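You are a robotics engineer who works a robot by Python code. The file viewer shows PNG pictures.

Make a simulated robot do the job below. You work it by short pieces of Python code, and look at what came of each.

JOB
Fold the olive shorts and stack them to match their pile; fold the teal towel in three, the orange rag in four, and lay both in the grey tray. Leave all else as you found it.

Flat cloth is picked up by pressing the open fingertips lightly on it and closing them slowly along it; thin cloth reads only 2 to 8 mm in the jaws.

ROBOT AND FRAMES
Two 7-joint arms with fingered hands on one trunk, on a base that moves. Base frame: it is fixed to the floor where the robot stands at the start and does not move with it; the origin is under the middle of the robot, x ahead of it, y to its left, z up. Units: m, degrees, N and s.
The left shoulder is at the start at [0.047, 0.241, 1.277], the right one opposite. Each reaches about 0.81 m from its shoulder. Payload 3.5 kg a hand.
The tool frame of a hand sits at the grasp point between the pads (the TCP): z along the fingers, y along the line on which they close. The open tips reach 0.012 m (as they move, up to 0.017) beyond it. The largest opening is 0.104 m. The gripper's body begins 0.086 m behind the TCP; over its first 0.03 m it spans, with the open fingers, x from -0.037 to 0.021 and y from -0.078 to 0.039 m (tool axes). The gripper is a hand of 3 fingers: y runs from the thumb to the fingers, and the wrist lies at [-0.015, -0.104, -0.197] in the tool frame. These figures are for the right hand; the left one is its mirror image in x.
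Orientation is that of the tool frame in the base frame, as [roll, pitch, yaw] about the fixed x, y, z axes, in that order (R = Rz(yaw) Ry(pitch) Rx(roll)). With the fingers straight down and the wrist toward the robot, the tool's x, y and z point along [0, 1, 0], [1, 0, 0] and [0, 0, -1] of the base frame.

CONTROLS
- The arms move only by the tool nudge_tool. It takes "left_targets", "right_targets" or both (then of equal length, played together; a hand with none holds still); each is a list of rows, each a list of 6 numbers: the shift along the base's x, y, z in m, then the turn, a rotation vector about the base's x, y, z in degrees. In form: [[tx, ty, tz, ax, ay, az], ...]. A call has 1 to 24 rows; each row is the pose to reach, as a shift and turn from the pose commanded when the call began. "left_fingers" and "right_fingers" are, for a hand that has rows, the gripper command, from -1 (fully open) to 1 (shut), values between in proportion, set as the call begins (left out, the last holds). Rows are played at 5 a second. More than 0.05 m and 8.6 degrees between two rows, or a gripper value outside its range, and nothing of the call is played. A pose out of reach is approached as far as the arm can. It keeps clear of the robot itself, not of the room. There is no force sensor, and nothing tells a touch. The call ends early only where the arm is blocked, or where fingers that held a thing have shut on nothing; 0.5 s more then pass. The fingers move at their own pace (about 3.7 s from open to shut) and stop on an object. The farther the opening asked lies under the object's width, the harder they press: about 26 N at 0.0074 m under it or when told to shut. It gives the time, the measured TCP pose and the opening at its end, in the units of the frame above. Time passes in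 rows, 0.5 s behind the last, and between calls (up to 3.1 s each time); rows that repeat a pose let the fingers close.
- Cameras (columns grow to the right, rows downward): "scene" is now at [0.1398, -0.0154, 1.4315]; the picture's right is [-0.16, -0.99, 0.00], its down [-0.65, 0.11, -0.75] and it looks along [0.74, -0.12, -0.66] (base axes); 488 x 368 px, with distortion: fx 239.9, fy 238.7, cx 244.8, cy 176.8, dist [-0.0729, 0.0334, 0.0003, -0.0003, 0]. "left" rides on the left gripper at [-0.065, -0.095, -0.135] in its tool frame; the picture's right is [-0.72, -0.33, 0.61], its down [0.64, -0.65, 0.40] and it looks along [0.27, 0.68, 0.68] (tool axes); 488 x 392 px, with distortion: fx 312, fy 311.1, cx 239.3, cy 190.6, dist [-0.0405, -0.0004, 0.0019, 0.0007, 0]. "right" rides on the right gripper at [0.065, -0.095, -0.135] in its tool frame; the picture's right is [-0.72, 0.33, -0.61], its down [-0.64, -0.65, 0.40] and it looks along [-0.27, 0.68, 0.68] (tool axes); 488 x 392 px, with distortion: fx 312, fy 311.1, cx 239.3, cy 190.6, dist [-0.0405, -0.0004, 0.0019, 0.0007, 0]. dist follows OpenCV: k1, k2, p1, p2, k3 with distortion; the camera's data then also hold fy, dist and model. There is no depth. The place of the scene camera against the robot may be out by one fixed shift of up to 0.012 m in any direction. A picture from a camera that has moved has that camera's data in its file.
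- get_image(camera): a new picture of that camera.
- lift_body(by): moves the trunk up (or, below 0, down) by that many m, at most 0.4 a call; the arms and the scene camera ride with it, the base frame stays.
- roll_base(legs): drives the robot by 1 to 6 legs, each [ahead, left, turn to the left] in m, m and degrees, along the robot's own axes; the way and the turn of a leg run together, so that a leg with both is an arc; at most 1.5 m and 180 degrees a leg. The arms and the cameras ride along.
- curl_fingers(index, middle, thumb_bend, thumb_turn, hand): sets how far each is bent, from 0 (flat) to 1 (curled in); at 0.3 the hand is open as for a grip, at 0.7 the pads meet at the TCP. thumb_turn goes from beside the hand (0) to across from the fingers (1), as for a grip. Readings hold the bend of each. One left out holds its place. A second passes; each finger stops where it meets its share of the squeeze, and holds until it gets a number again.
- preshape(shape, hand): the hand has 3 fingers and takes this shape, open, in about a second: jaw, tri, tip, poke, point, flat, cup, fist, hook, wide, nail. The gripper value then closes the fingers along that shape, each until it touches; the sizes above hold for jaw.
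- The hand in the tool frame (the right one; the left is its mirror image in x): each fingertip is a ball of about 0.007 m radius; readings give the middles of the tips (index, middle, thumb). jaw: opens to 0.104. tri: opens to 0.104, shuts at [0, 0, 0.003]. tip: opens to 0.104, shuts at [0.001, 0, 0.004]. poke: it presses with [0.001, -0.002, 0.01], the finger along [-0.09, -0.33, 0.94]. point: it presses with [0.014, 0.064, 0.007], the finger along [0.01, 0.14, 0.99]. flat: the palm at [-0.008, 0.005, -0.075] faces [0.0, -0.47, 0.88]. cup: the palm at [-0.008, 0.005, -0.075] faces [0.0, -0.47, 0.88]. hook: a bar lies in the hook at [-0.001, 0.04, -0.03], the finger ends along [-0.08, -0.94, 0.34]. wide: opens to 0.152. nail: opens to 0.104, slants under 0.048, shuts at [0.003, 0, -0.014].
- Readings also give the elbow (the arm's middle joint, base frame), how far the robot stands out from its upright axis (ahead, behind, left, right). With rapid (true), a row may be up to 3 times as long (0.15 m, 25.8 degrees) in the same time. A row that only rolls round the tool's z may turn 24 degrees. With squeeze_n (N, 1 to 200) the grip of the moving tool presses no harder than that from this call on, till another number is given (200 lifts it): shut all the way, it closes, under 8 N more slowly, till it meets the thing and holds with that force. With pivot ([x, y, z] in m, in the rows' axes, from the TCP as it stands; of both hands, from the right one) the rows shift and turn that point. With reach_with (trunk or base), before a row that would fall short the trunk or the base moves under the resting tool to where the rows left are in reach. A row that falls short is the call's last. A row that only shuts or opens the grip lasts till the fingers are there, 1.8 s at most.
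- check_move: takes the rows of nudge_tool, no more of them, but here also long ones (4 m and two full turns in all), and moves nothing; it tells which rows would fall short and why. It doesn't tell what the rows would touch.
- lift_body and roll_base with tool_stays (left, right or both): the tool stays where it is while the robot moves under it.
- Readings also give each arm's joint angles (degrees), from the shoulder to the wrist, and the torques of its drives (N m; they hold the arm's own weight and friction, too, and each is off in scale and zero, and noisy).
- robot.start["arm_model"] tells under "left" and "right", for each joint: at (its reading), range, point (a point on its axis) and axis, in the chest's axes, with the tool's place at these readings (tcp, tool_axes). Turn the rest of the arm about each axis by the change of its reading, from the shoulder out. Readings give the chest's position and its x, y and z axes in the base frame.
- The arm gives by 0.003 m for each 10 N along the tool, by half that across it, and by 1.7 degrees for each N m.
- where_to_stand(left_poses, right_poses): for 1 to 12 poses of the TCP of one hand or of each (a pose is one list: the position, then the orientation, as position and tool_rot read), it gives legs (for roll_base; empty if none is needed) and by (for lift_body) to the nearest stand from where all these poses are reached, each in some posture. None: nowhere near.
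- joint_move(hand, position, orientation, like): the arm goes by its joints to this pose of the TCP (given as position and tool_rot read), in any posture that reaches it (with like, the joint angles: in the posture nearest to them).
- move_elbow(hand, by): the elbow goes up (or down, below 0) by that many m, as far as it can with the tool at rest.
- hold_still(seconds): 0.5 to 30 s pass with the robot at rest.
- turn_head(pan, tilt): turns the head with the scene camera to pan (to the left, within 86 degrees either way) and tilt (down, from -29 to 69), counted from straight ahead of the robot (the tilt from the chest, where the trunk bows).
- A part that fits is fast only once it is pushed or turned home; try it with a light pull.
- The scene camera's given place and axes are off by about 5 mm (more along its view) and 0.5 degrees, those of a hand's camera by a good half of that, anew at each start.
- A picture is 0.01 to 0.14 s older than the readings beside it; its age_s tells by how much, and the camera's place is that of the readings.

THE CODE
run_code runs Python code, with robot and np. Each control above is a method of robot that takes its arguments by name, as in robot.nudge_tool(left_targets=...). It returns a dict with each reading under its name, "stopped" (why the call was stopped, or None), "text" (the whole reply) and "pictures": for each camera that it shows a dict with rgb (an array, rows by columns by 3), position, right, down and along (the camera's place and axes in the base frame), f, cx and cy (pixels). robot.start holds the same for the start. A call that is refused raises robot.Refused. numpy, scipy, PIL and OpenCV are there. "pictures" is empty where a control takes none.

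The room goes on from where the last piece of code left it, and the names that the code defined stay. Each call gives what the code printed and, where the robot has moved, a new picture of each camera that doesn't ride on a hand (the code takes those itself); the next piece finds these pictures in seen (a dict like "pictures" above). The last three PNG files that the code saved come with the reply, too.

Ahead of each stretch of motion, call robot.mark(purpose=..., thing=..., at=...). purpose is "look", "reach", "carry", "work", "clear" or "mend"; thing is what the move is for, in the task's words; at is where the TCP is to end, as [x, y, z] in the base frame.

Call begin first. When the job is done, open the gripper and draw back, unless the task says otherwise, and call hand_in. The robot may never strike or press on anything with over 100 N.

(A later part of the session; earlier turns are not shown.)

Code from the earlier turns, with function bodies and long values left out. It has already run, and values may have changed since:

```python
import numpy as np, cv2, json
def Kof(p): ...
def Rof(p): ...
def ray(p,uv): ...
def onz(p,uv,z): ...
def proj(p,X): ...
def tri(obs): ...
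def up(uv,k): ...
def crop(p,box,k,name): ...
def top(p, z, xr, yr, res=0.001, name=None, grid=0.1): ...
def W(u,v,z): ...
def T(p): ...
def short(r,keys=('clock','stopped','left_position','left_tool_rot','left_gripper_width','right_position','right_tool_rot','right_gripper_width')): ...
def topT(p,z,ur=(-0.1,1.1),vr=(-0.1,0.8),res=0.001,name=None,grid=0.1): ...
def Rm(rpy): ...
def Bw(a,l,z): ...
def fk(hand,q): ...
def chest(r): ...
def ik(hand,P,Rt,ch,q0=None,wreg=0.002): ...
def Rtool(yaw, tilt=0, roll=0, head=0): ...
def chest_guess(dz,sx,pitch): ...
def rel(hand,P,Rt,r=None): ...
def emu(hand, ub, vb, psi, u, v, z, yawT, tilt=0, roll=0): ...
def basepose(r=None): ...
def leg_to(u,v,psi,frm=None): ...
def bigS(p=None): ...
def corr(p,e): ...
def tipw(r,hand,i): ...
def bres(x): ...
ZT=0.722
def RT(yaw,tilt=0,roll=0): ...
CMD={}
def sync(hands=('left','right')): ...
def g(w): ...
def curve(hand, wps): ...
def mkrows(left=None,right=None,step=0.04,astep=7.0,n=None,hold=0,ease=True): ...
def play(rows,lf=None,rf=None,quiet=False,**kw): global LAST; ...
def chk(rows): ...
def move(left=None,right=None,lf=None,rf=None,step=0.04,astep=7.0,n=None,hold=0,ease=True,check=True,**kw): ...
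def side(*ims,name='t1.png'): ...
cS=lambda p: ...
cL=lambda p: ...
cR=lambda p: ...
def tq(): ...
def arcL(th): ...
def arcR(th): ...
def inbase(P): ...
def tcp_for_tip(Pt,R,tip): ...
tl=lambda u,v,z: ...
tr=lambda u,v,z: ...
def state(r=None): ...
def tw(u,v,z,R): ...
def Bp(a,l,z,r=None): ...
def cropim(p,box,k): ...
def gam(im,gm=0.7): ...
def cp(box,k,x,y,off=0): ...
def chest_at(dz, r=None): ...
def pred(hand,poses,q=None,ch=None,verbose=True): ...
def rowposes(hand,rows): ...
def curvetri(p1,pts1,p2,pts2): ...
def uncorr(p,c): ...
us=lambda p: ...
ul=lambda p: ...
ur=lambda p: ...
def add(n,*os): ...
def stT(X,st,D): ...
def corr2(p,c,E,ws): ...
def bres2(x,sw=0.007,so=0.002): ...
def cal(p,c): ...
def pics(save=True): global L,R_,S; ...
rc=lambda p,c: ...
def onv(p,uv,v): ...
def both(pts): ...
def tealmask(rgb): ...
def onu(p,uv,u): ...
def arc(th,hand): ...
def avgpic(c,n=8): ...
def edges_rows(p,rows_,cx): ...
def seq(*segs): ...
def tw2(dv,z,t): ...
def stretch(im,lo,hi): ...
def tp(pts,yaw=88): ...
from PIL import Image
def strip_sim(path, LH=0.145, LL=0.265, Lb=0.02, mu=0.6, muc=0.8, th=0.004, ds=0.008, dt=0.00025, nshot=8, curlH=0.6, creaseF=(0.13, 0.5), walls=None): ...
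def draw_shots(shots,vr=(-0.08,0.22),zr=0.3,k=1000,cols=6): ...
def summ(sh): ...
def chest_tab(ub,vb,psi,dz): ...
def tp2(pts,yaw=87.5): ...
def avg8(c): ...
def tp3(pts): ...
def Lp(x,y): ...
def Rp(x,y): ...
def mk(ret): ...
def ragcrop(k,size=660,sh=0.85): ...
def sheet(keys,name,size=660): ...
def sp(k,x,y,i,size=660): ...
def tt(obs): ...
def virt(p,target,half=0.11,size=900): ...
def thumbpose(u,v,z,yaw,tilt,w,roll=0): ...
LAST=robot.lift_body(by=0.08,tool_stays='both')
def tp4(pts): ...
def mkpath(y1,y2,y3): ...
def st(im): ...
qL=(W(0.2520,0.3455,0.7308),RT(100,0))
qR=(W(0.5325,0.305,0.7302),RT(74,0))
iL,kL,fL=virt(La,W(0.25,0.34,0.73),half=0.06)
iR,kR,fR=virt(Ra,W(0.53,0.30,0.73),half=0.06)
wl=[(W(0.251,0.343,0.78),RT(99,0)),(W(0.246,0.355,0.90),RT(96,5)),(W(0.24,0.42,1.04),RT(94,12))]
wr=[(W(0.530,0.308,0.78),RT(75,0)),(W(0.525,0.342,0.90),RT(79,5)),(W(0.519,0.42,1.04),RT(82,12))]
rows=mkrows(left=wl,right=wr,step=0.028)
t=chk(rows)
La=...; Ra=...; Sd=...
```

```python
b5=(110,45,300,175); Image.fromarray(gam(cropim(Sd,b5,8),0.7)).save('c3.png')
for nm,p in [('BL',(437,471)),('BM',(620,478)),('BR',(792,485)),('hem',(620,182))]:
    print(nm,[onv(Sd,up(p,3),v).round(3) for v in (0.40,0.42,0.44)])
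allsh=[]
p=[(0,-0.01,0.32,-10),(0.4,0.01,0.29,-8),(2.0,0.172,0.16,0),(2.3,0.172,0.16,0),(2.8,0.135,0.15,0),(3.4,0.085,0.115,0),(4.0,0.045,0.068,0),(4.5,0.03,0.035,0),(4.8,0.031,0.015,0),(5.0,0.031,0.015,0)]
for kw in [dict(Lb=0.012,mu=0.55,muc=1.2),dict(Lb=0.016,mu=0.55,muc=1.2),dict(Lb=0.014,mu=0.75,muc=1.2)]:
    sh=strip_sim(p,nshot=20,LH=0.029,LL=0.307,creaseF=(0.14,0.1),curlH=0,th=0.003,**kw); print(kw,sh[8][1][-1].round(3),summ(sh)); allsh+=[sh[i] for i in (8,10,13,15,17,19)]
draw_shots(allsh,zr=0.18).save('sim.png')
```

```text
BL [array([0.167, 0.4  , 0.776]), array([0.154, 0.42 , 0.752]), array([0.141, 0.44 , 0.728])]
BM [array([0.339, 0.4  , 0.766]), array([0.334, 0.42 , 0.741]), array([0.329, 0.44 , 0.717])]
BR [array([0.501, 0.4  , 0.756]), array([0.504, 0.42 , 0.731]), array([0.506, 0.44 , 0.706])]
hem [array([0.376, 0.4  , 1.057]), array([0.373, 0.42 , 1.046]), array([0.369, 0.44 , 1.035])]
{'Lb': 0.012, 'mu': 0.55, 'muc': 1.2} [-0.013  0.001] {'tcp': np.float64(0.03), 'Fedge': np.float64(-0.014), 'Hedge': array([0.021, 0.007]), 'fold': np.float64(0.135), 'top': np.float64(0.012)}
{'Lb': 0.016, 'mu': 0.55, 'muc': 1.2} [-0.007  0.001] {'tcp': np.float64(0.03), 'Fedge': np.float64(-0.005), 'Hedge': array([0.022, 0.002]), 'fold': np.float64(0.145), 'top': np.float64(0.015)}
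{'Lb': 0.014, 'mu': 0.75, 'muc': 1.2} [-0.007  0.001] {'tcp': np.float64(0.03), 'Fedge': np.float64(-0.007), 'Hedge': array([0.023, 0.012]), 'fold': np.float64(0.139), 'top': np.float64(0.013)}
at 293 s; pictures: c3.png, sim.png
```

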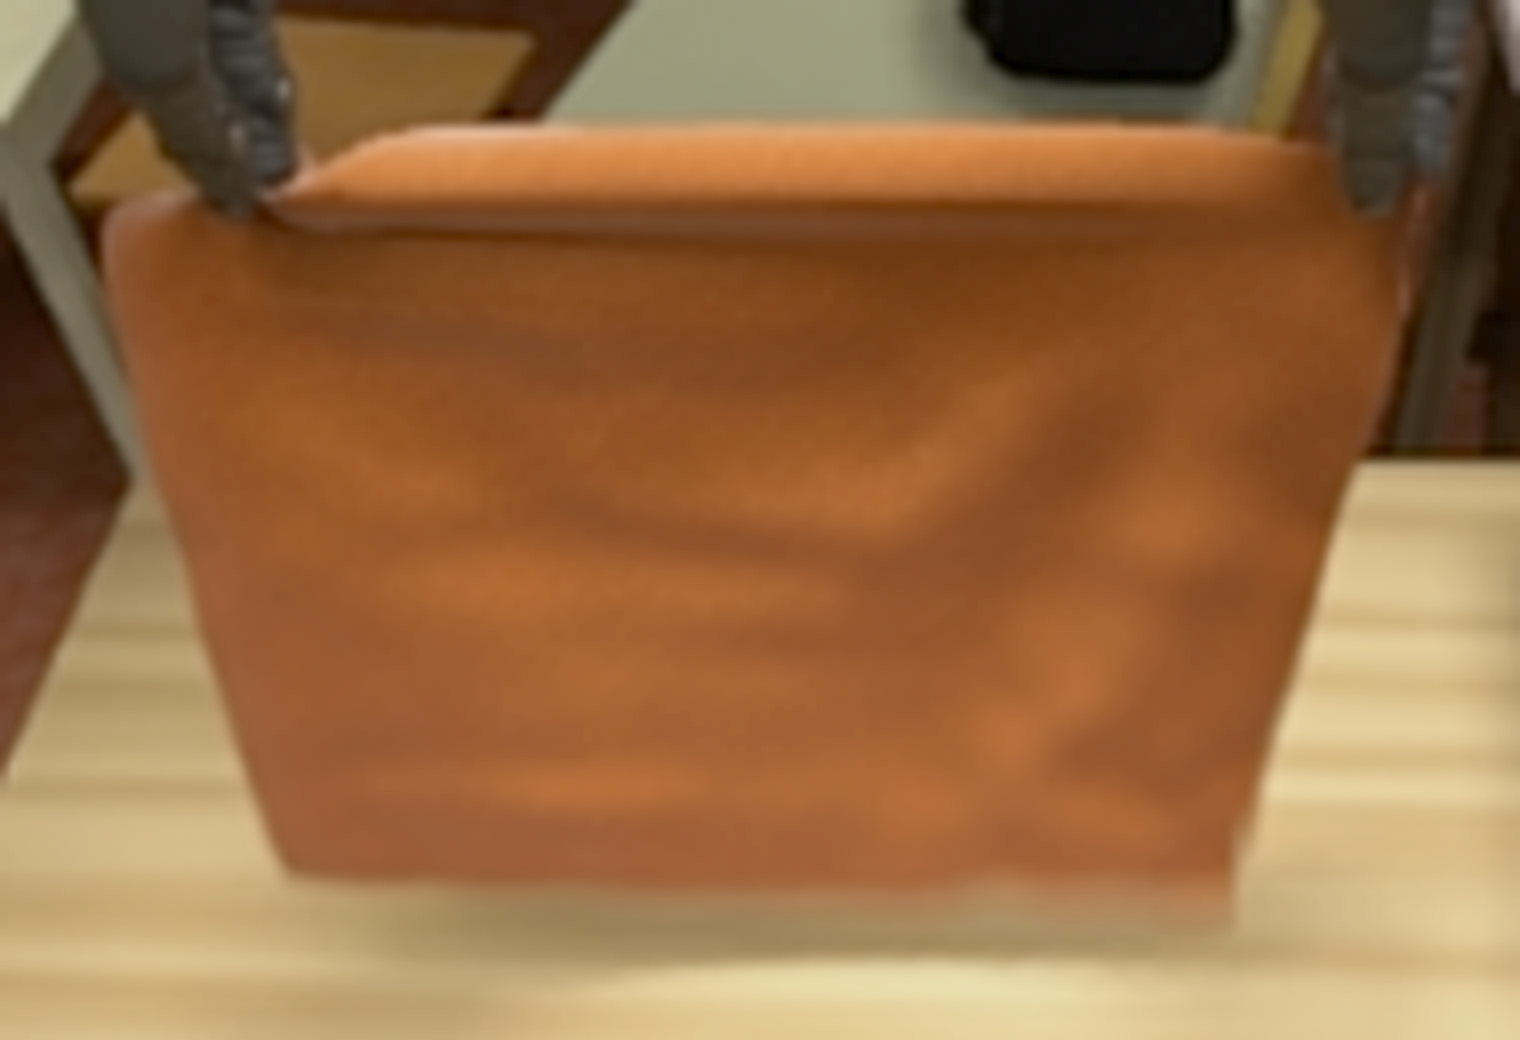

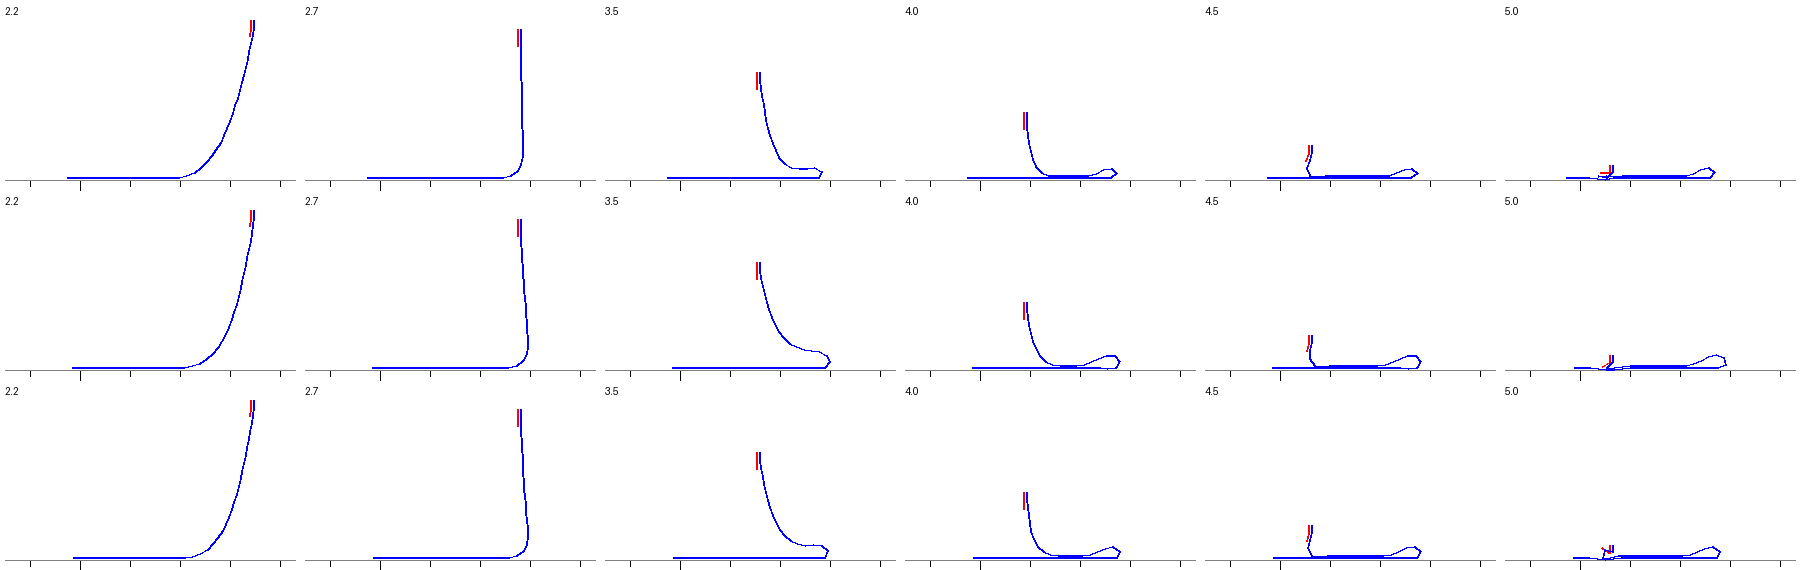

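```python
La,Ra,Sd=avg8('left'),avg8('right'),avg8('scene')
def ctri(pa,pts,pb,poly):
    poly=np.array(poly,float); ss=np.linspace(0,len(poly)-1,400); pl=np.c_[np.interp(ss,np.arange(len(poly)),poly[:,0]),np.interp(ss,np.arange(len(poly)),poly[:,1])]
    for p in pts:
        best=min((tri([(pa,p),(pb,tuple(q))]) for q in pl),key=lambda o:o[1][0]); print(np.round(p,1),T(best[0]).round(4),best[1])
hemS=[cp(b5,8,*p) for p in [(300,175),(340,152),(400,130),(500,125),(700,123),(900,121),(1100,123),(1220,128),(1310,143)]]
ctri(La,[up(p,2) for p in [(560,478),(585,425),(630,380),(700,333),(800,260),(900,185),(970,131)]],Sd,hemS)
ctri(Ra,[up((p[0]-976,p[1]),2) for p in [(985,172),(1100,250),(1200,318),(1300,388),(1360,432),(1400,473)]],Sd,hemS)
print('left edge'); ctri(La,[up(p,2) for p in [(430,610),(455,660),(500,693),(560,738),(625,780)]],Sd,[cp(b5,8,*p) for p in [(150,197),(105,225),(120,310),(160,480),(210,640),(250,770),(288,872)]])
print('right edge'); ctri(Ra,[up((p[0]-976,p[1]),2) for p in [(1450,555),(1380,595),(1310,630),(1230,643),(1120,692),(1075,722)]],Sd,[cp(b5,8,*p) for p in [(1425,190),(1405,310),(1365,450),(1320,580),(1280,710),(1250,840),(1232,900)]])
print('BR',tt([(Ra,up((1040-976,742),2)),(Sd,cp(b5,8,1232,920))]))
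iL,kL,fL=virt(La,W(0.255,0.425,1.035),half=0.06); iR,kR,fR=virt(Ra,W(0.505,0.425,1.035),half=0.06)
side(gam(iL,0.8),gam(iR,0.8),name='c.png'); Image.fromarray(gam(cropim(Sd,b5,8),0.7)).save('c3.png')
```

```text
noise 5.23525251454434
noise 3.0762928119294513
noise 1.0514084034771296
[279.8 238.8] [0.268  0.4058 1.0474] [0.0, 0.0]
[292.2 212.2] [0.2789 0.416  1.047 ] [0.0001, 0.0001]
[314.8 189.8] [0.294  0.4201 1.0464] [0.0001, 0.0001]
[349.8 166.2] [0.314  0.4165 1.0488] [0.0, 0.0]
[399.8 129.8] [0.3401 0.4169 1.0485] [0.0001, 0.0001]
[449.8  92.2] [0.3643 0.4174 1.0483] [0.0001, 0.0001]
[484.8  65.2] [0.3807 0.4183 1.0479] [0.0, 0.0]
[ 4.2 85.8] [0.3931 0.4212 1.0463] [0.0002, 0.0002]
[ 61.8 124.8] [0.4184 0.4198 1.0471] [0.0001, 0.0001]
[111.8 158.8] [0.4426 0.4189 1.0474] [0.0, 0.0]
[161.8 193.8] [0.4699 0.418  1.047 ] [0.0001, 0.0001]
[191.8 215.8] [0.4889 0.4184 1.0452] [0.0001, 0.0001]
[211.8 236.2] [0.5021 0.4127 1.0462] [0.0002, 0.0002]
left edge
[214.8 304.8] [0.2075 0.4084 1.0306] [0.0, 0.0]
[227.2 329.8] [0.237  0.371  1.0574] [0.0, 0.0]
[249.8 346.2] [0.2028 0.3946 0.9972] [0.0, 0.0]
[279.8 368.8] [0.1978 0.3908 0.9612] [0.0, 0.0]
[312.2 389.8] [0.1949 0.3856 0.919 ] [0.0, 0.0]
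right edge
[236.8 277.2] [0.5305 0.4086 1.0341] [0.0, 0.0]
[201.8 297.2] [0.53   0.4081 1.0032] [0.0, 0.0]
[166.8 314.8] [0.5256 0.4055 0.9726] [0.0001, 0.0001]
[126.8 321.2] [0.5206 0.4156 0.9204] [0.0001, 0.0001]
[ 71.8 345.8] [0.5094 0.4139 0.8398] [0.0001, 0.0001]
[ 49.2 360.8] [0.5051 0.4082 0.8012] [0.0001, 0.0001]
BR (array([0.502 , 0.4075, 0.7552]), [0.0006, 0.0006])
at 295 s; pictures: c.png, c3.png
```

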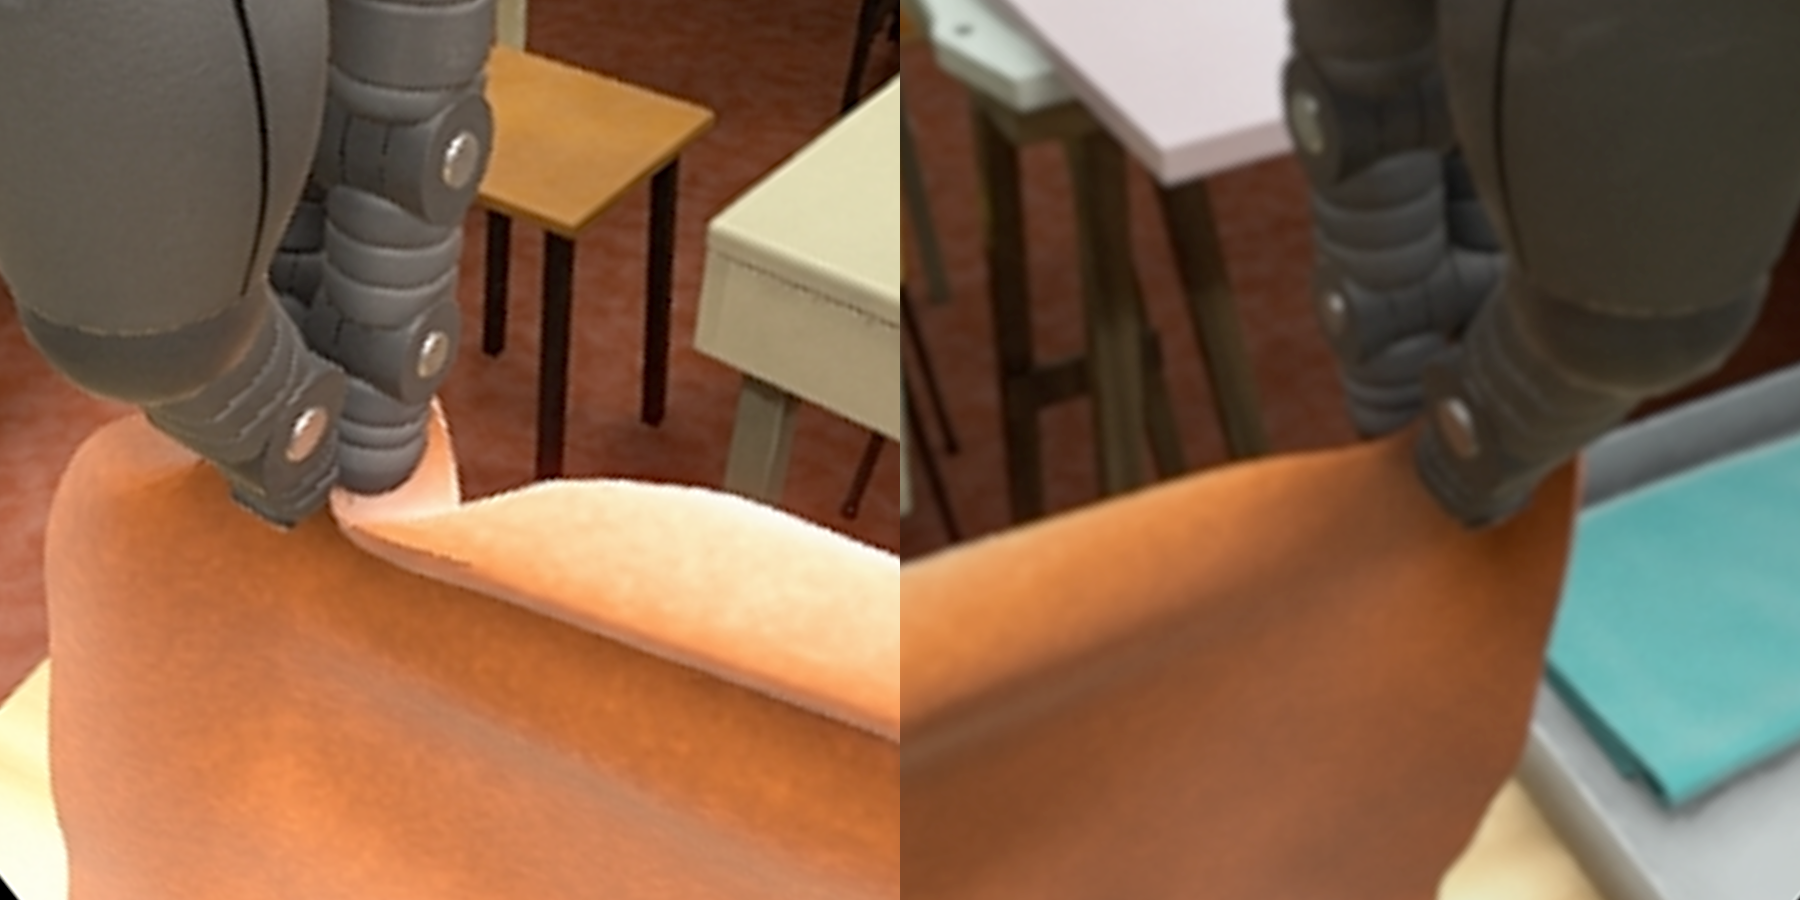

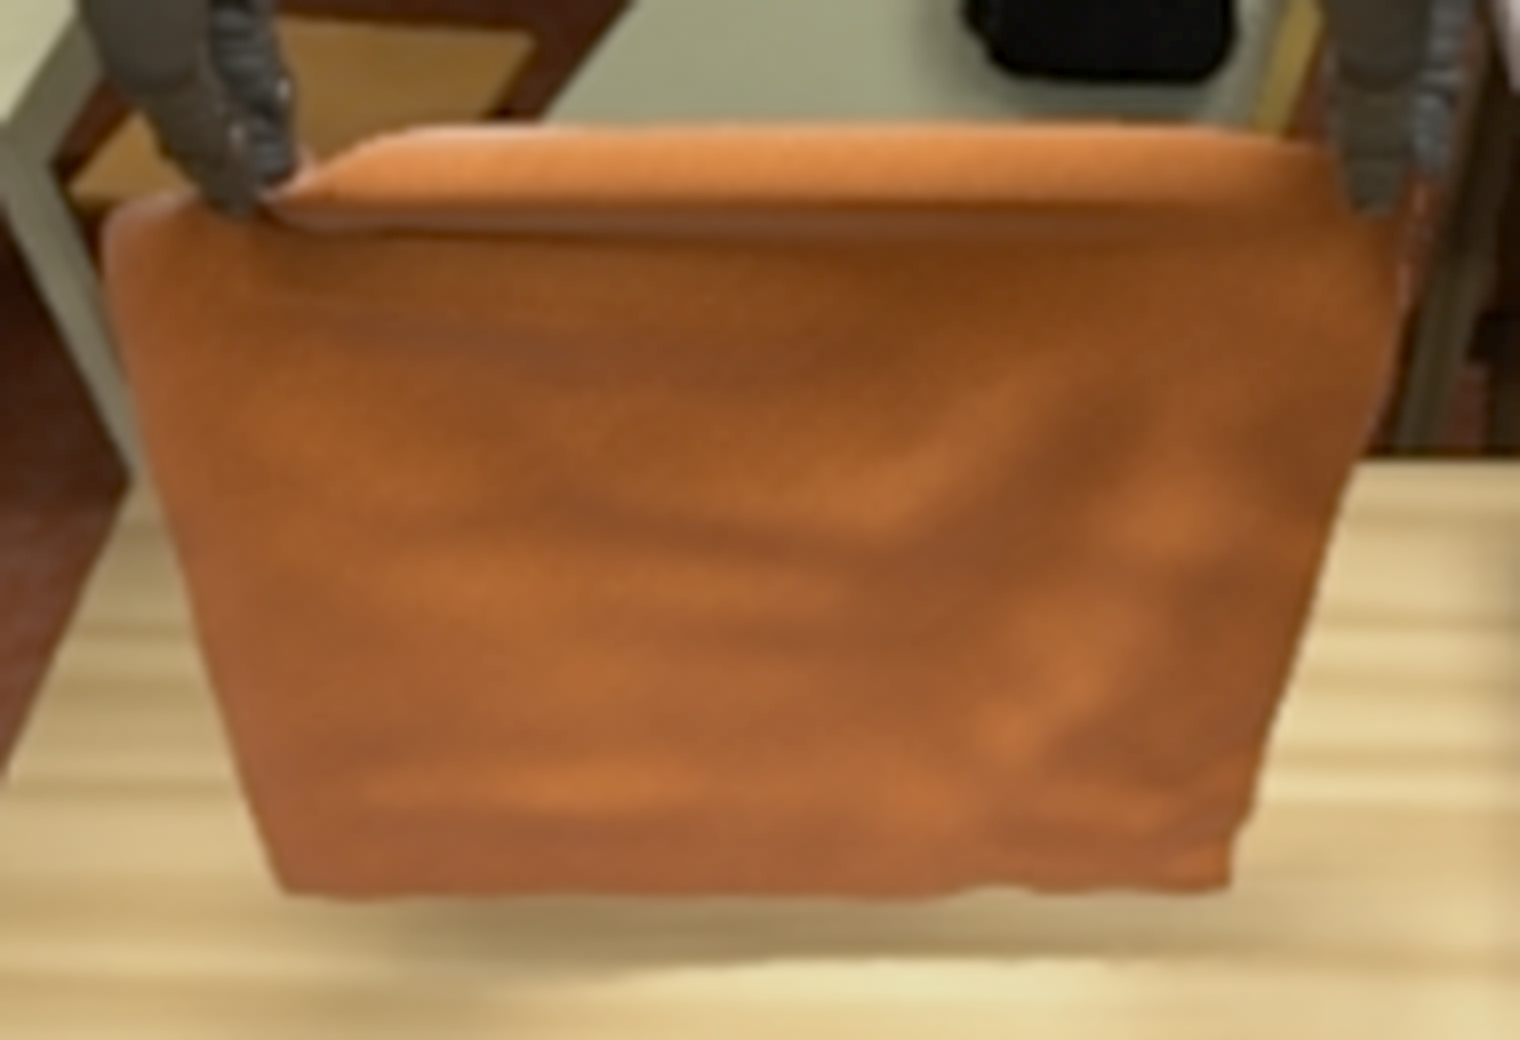

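```python
allsh=[]
pp_=[(0,-0.012,0.315,0),(0.4,0.012,0.28,0),(2.0,0.178,0.15,0),(2.3,0.178,0.15,0),(2.8,0.135,0.133,0),(3.4,0.088,0.095,0),(4.0,0.054,0.052,0),(4.5,0.042,0.027,0),(4.8,0.040,0.013,0),(5.0,0.040,0.013,0)]
for kw in [dict(Lb=0.012,mu=0.55,muc=1.2),dict(Lb=0.016,mu=0.55,muc=1.2),dict(Lb=0.014,mu=0.75,muc=1.2)]:
    sh=strip_sim(pp_,nshot=20,LH=0.029,LL=0.297,creaseF=(0.14,0.1),curlH=0,th=0.003,**kw); print(kw,sh[8][1][-1].round(3),summ(sh)); allsh+=[sh[i] for i in (8,10,13,15,17,19)]
    print([ (round(s[2],2),s[1][0].round(3).tolist(),s[1][4].round(3).tolist()) for s in sh[1::2]])
draw_shots(allsh,zr=0.18).save('sim.png')
```

```text
{'Lb': 0.012, 'mu': 0.55, 'muc': 1.2} [-0.007  0.001] {'tcp': np.float64(0.038), 'Fedge': np.float64(-0.007), 'Hedge': array([0.03 , 0.003]), 'fold': np.float64(0.144), 'top': np.float64(0.011)}
[(0.5, [0.024, 0.272], [0.022, 0.24]), (1.0, [0.076, 0.231], [0.074, 0.199]), (1.5, [0.128, 0.191], [0.125, 0.159]), (2.0, [0.179, 0.15], [0.174, 0.119]), (2.5, [0.162, 0.143], [0.161, 0.111]), (3.0, [0.121, 0.12], [0.125, 0.089]), (3.5, [0.084, 0.088], [0.086, 0.056]), (4.0, [0.055, 0.052], [0.057, 0.02]), (4.5, [0.044, 0.027], [0.05, 0.004]), (5.0, [0.042, 0.013], [0.05, 0.004])]
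{'Lb': 0.016, 'mu': 0.55, 'muc': 1.2} [-0.008  0.001] {'tcp': np.float64(0.038), 'Fedge': np.float64(-0.005), 'Hedge': array([ 0.031, -0.   ]), 'fold': np.float64(0.151), 'top': np.float64(0.016)}
[(0.5, [0.024, 0.272], [0.022, 0.24]), (1.0, [0.076, 0.231], [0.074, 0.199]), (1.5, [0.128, 0.191], [0.125, 0.159]), (2.0, [0.179, 0.15], [0.175, 0.119]), (2.5, [0.162, 0.143], [0.161, 0.111]), (3.0, [0.121, 0.12], [0.125, 0.089]), (3.5, [0.084, 0.088], [0.088, 0.057]), (4.0, [0.055, 0.052], [0.058, 0.02]), (4.5, [0.044, 0.027], [0.053, 0.003]), (5.0, [0.042, 0.013], [0.063, 0.004])]
{'Lb': 0.014, 'mu': 0.75, 'muc': 1.2} [-0.008  0.001] {'tcp': np.float64(0.038), 'Fedge': np.float64(-0.008), 'Hedge': array([0.03 , 0.003]), 'fold': np.float64(0.143), 'top': np.float64(0.013)}
[(0.5, [0.024, 0.272], [0.022, 0.24]), (1.0, [0.076, 0.231], [0.074, 0.199]), (1.5, [0.128, 0.191], [0.125, 0.159]), (2.0, [0.179, 0.15], [0.174, 0.119]), (2.5, [0.162, 0.143], [0.161, 0.111]), (3.0, [0.121, 0.12], [0.125, 0.089]), (3.5, [0.084, 0.088], [0.087, 0.056]), (4.0, [0.055, 0.052], [0.058, 0.02]), (4.5, [0.044, 0.027], [0.052, 0.004]), (5.0, [0.042, 0.013], [0.05, 0.004])]
at 295 s; pictures: sim.png
```

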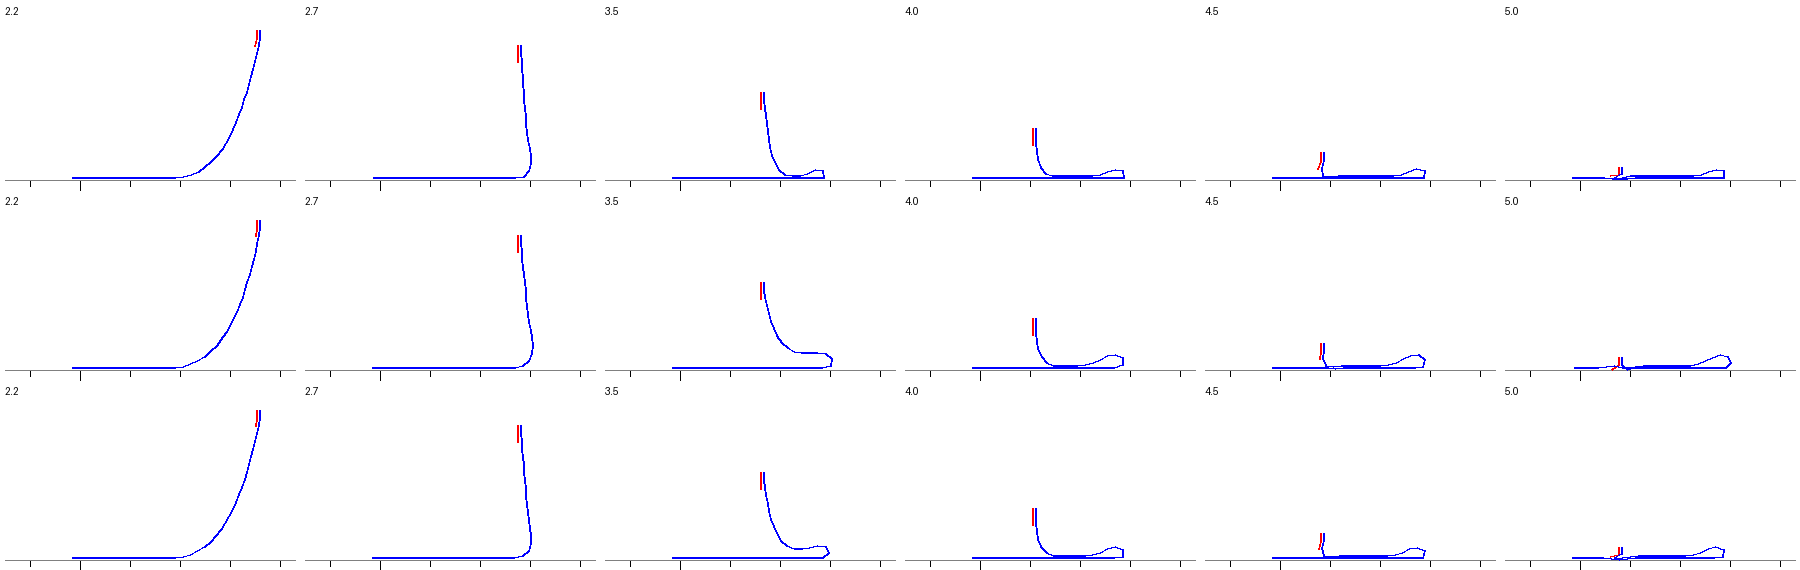

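```python
import inspect
state()
p=pics()
bigS()
```

```text
t 292.0 stopped None
left T [0.2404 0.4198 1.0402] err [ 0.5 -0.1  0.2] rot [168.2, -0.1, -163.8] w 0.0 q [60.5, 14.0, -18.4, 106.5, 11.3, -104.8, 23.7]
right T [0.5192 0.4201 1.04  ] err [0.2 0.1 0. ] rot [167.9, 0.0, -176.3] w 0.0 q [77.9, 12.3, -50.9, 97.1, 18.9, -104.8, 56.9]
elbows [0.139 0.135 0.991] [0.727 0.173 1.062]
at 295 s; pictures: h.png, s1.png
```

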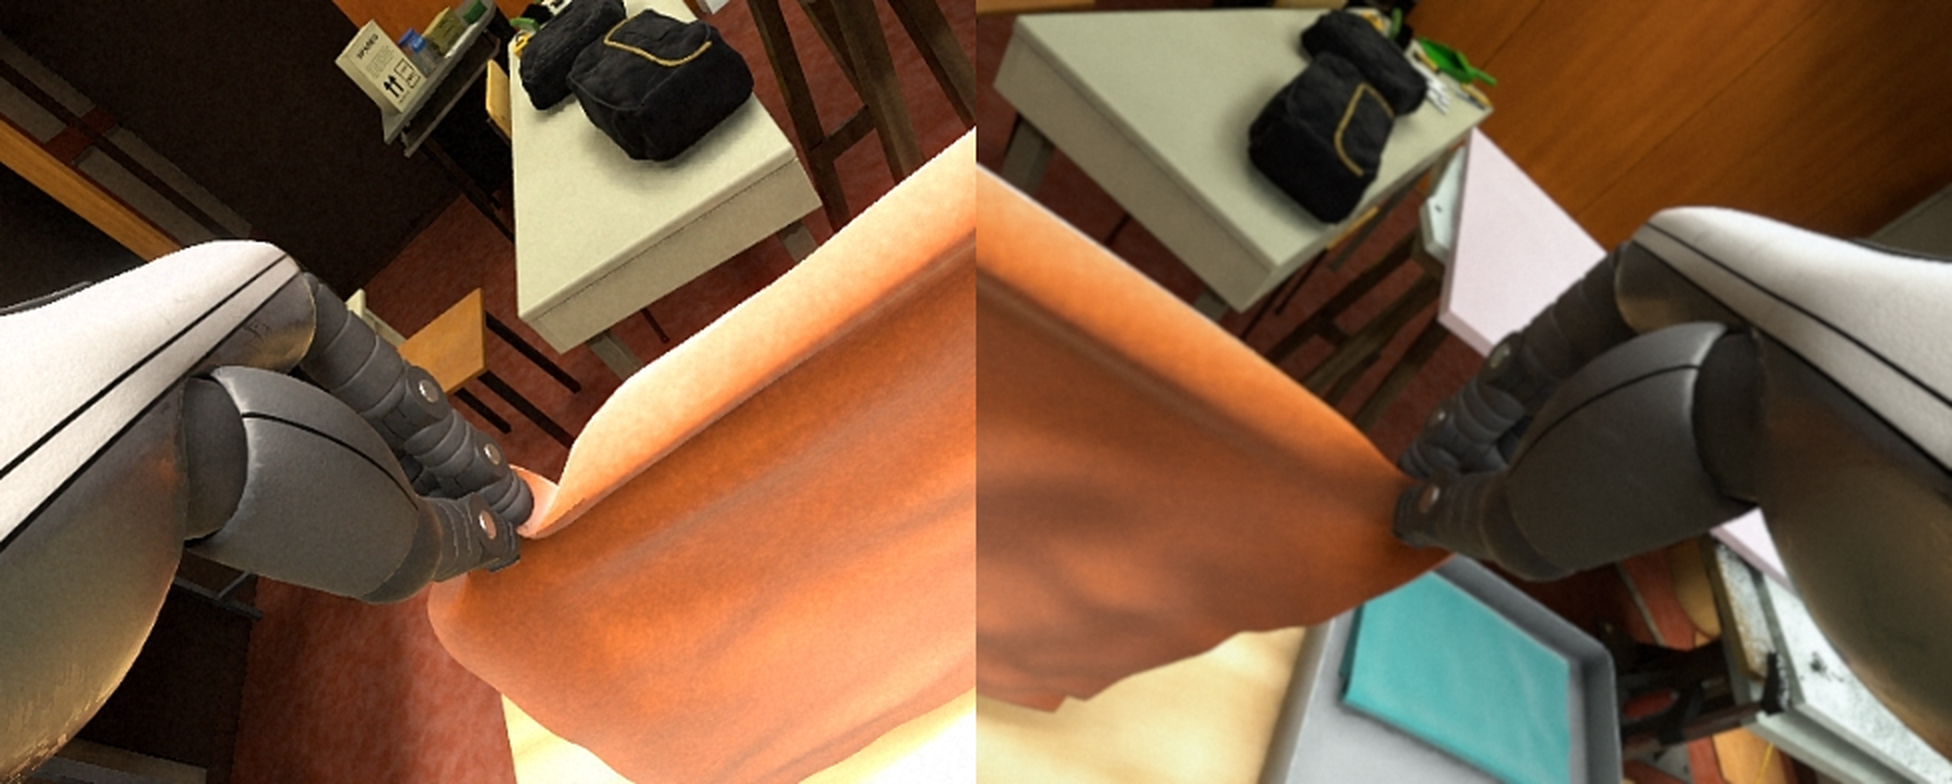

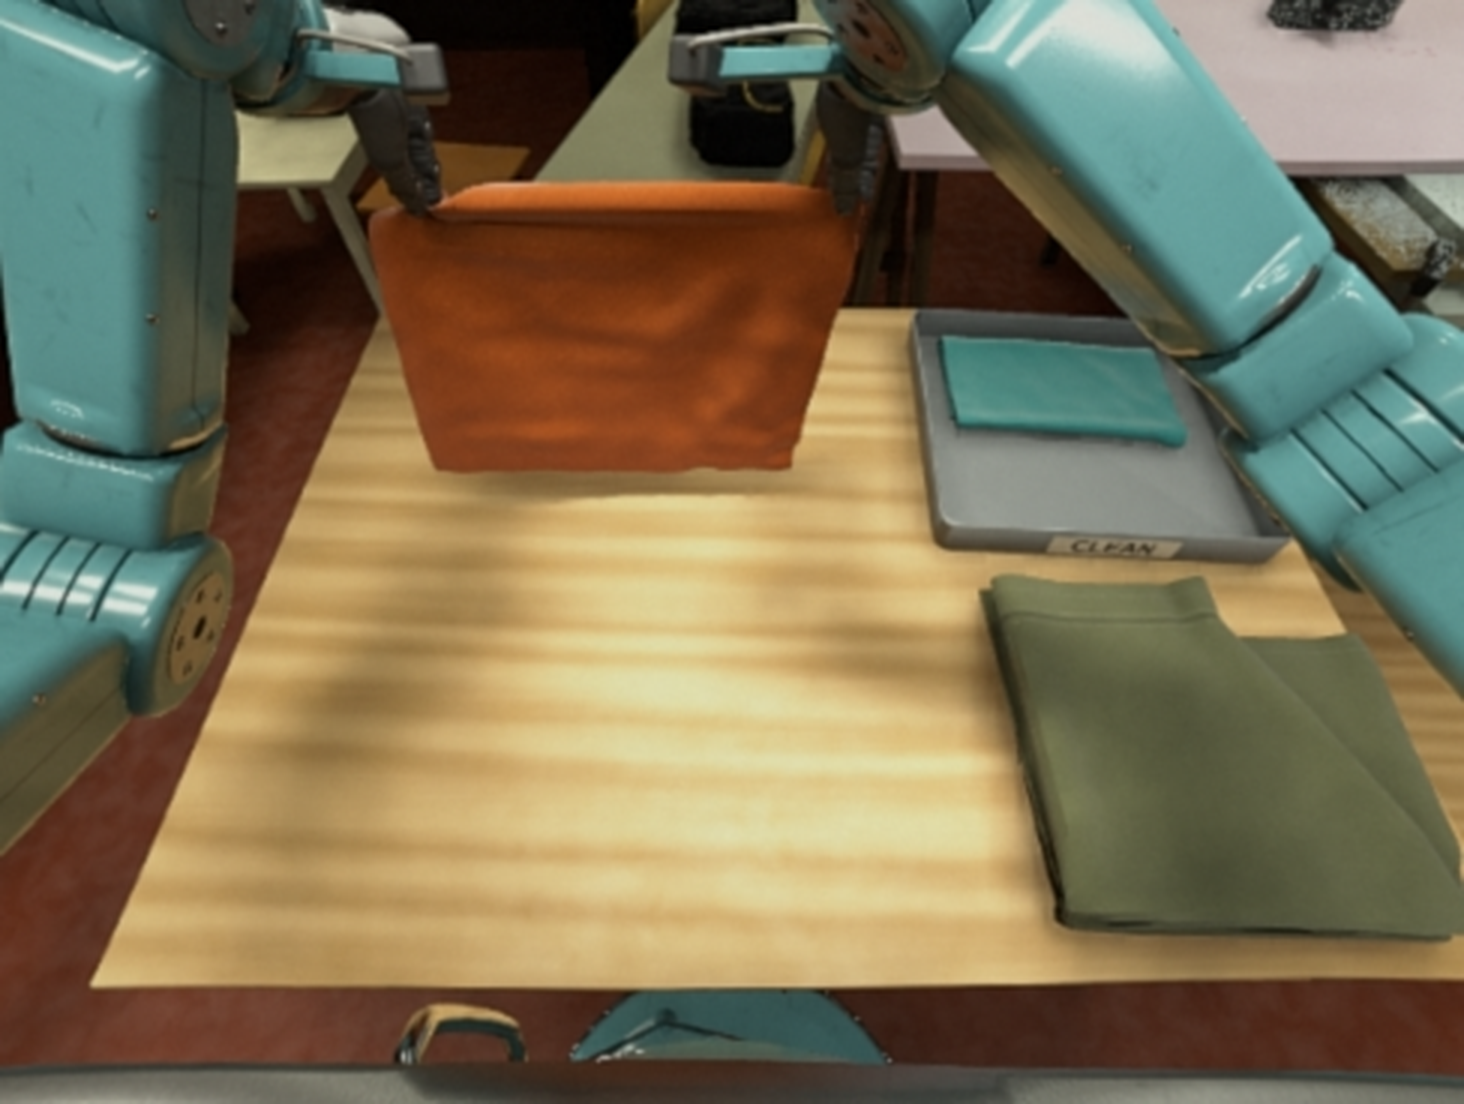

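```python
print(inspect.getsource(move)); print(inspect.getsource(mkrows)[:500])
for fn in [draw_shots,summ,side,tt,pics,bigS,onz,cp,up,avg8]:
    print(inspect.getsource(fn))
print(T(CMD['left'][0]),T(CMD['right'][0]))
```

```text
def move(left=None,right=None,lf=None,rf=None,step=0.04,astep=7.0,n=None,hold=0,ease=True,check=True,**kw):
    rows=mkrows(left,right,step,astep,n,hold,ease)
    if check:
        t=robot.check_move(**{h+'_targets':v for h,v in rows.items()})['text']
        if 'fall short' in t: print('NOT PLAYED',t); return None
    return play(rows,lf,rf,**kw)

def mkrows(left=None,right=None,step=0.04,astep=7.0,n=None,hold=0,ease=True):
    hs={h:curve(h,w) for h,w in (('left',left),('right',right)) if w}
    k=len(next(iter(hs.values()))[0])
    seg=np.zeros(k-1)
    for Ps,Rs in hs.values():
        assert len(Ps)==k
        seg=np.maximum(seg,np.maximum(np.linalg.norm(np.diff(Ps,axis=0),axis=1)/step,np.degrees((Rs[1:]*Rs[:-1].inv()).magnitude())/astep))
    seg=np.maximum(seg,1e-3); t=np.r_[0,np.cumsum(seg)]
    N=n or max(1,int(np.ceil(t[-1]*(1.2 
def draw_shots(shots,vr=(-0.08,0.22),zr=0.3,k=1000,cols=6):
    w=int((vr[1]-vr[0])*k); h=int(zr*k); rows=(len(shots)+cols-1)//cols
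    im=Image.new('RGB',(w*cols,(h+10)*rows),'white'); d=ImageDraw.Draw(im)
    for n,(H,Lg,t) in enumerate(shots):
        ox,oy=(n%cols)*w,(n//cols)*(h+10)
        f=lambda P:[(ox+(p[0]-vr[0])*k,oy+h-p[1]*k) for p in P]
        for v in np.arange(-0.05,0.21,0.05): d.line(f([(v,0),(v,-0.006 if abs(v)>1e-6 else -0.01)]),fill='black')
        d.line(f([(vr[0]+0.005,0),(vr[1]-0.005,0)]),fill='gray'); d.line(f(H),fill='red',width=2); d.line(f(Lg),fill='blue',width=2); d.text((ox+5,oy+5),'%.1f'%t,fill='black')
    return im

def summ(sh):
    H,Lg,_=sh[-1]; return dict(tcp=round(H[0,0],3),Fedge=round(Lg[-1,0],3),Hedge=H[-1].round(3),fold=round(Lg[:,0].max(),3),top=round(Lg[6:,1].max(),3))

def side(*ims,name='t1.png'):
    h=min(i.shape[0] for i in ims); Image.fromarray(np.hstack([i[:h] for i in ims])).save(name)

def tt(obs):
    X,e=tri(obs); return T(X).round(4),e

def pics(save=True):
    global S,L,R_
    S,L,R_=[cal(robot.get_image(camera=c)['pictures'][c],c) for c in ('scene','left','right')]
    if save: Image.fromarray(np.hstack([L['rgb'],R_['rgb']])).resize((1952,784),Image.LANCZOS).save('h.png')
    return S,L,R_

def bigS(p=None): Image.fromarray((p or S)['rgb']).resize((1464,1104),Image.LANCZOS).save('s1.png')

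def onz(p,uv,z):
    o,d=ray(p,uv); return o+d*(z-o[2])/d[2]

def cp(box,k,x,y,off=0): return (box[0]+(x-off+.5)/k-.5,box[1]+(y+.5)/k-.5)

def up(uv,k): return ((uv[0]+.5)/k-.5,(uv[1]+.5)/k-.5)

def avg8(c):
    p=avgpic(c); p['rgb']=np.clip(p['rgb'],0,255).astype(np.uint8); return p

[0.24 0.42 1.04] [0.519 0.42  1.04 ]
at 295 s; pictures: none, as the robot has not moved
```

```python
rp=[(W(0.519,0.422,1.034),RT(82,10)),(W(0.519,0.398,1.002),RT(82,8)),(W(0.519,0.315,0.937),RT(83,4)),(W(0.519,0.232,0.872),RT(84,0))]
lp=[(W(0.242,0.422,1.004),RT(94,10)),(W(0.242,0.398,0.972),RT(94,8)),(W(0.242,0.316,0.907),RT(94,4)),(W(0.242,0.234,0.843),RT(94,0))]
rows=mkrows(lp,rp,step=0.02); chk(rows)
pred('left',rowposes('left',rows)); pred('right',rowposes('right',rows))
# check later poses too
for h,u,dv in (('left',0.242,-0.03),('right',0.519,0)):
    pred(h,rowposes(h,rows)+[(W(u,0.3+dv,0.84),RT(90,0)),(W(u,0.36+dv,0.77),RT(90,0)),(W(u,0.38+dv,0.735),RT(90,0))])
    pred(h,rowposes(h,rows)+[(W(u,0.3+dv,0.84),RT(90,10)),(W(u,0.36+dv,0.77),RT(90,20)),(W(u,0.38+dv,0.735),RT(90,25))])
```

```text
18 rows: every row is in reach
left fingertips at the last pose, as now bent (base frame): [[0.857, -0.596, 0.84], [0.839, -0.597, 0.839], [0.85, -0.603, 0.84]]
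right fingertips at the last pose, as now bent (base frame): [[1.116, -0.535, 0.868], [1.132, -0.537, 0.868], [1.123, -0.546, 0.869]]
left end q [  16.   22.  -20.  137.    5. -101.   33.] maxerr 0.0 elbow end [ 0.099 -0.054  0.878] lowest [ 0.1   -0.048  0.878]
right end q [  56.   24.  -68.  129.   18. -113.   80.] maxerr 0.0 elbow end [0.783 0.104 0.968] lowest [0.783 0.104 0.968]
left end q [ 25.  18. -22.  99.   7. -72.  25.] maxerr 0.0 elbow end [ 0.122 -0.009  0.883] lowest [ 0.1   -0.048  0.878]
left end q [ 10.  18. -22. 104. -17. -42.  39.] maxerr 0.0 elbow end [ 0.118 -0.086  0.867] lowest [ 0.118 -0.086  0.867]
right end q [ 56.  19. -70.  83.  17. -69.  65.] maxerr 0.0 elbow end [0.757 0.109 0.962] lowest [0.757 0.109 0.962]
right end q [ 51.  23. -81.  90. -19. -65.  89.] maxerr 0.0 elbow end [0.776 0.081 0.941] lowest [0.776 0.081 0.941]
at 295 s; pictures: scene
```

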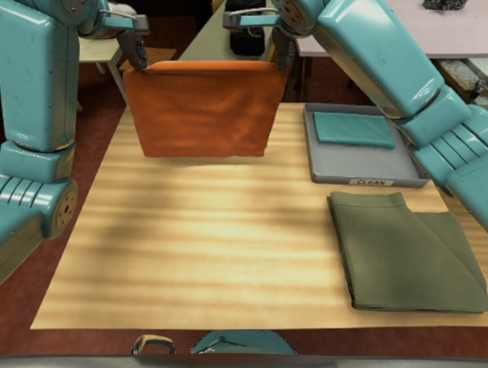

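```python
robot.mark(purpose='work',thing='orange rag',at=list(map(float,rp[-1][0])))
play(rows)
pics(); bigS()
topT(avg8('scene'),ZT+0.002,(0.1,0.65),(0.1,0.55),0.0005,'t1.png',0.05);
```

```text
t 298.7 stopped None
left T [0.2424 0.2335 0.8433] err [ 0.5 -0.4  0.3] rot [179.7, 0.0, -164.0] w 0.0 q [15.5, 21.8, -19.8, 136.9, 5.1, -101.0, 32.2]
right T [0.5189 0.2323 0.8719] err [-0.2  0.3 -0.1] rot [179.9, 0.0, -174.2] w 0.0 q [53.5, 22.8, -64.8, 129.4, 15.6, -114.2, 76.6]
elbows [ 0.1   -0.055  0.876] [0.777 0.097 0.956]
noise 1.0478444341829698
at 299 s; pictures: scene, h.png, s1.png, t1.png
```

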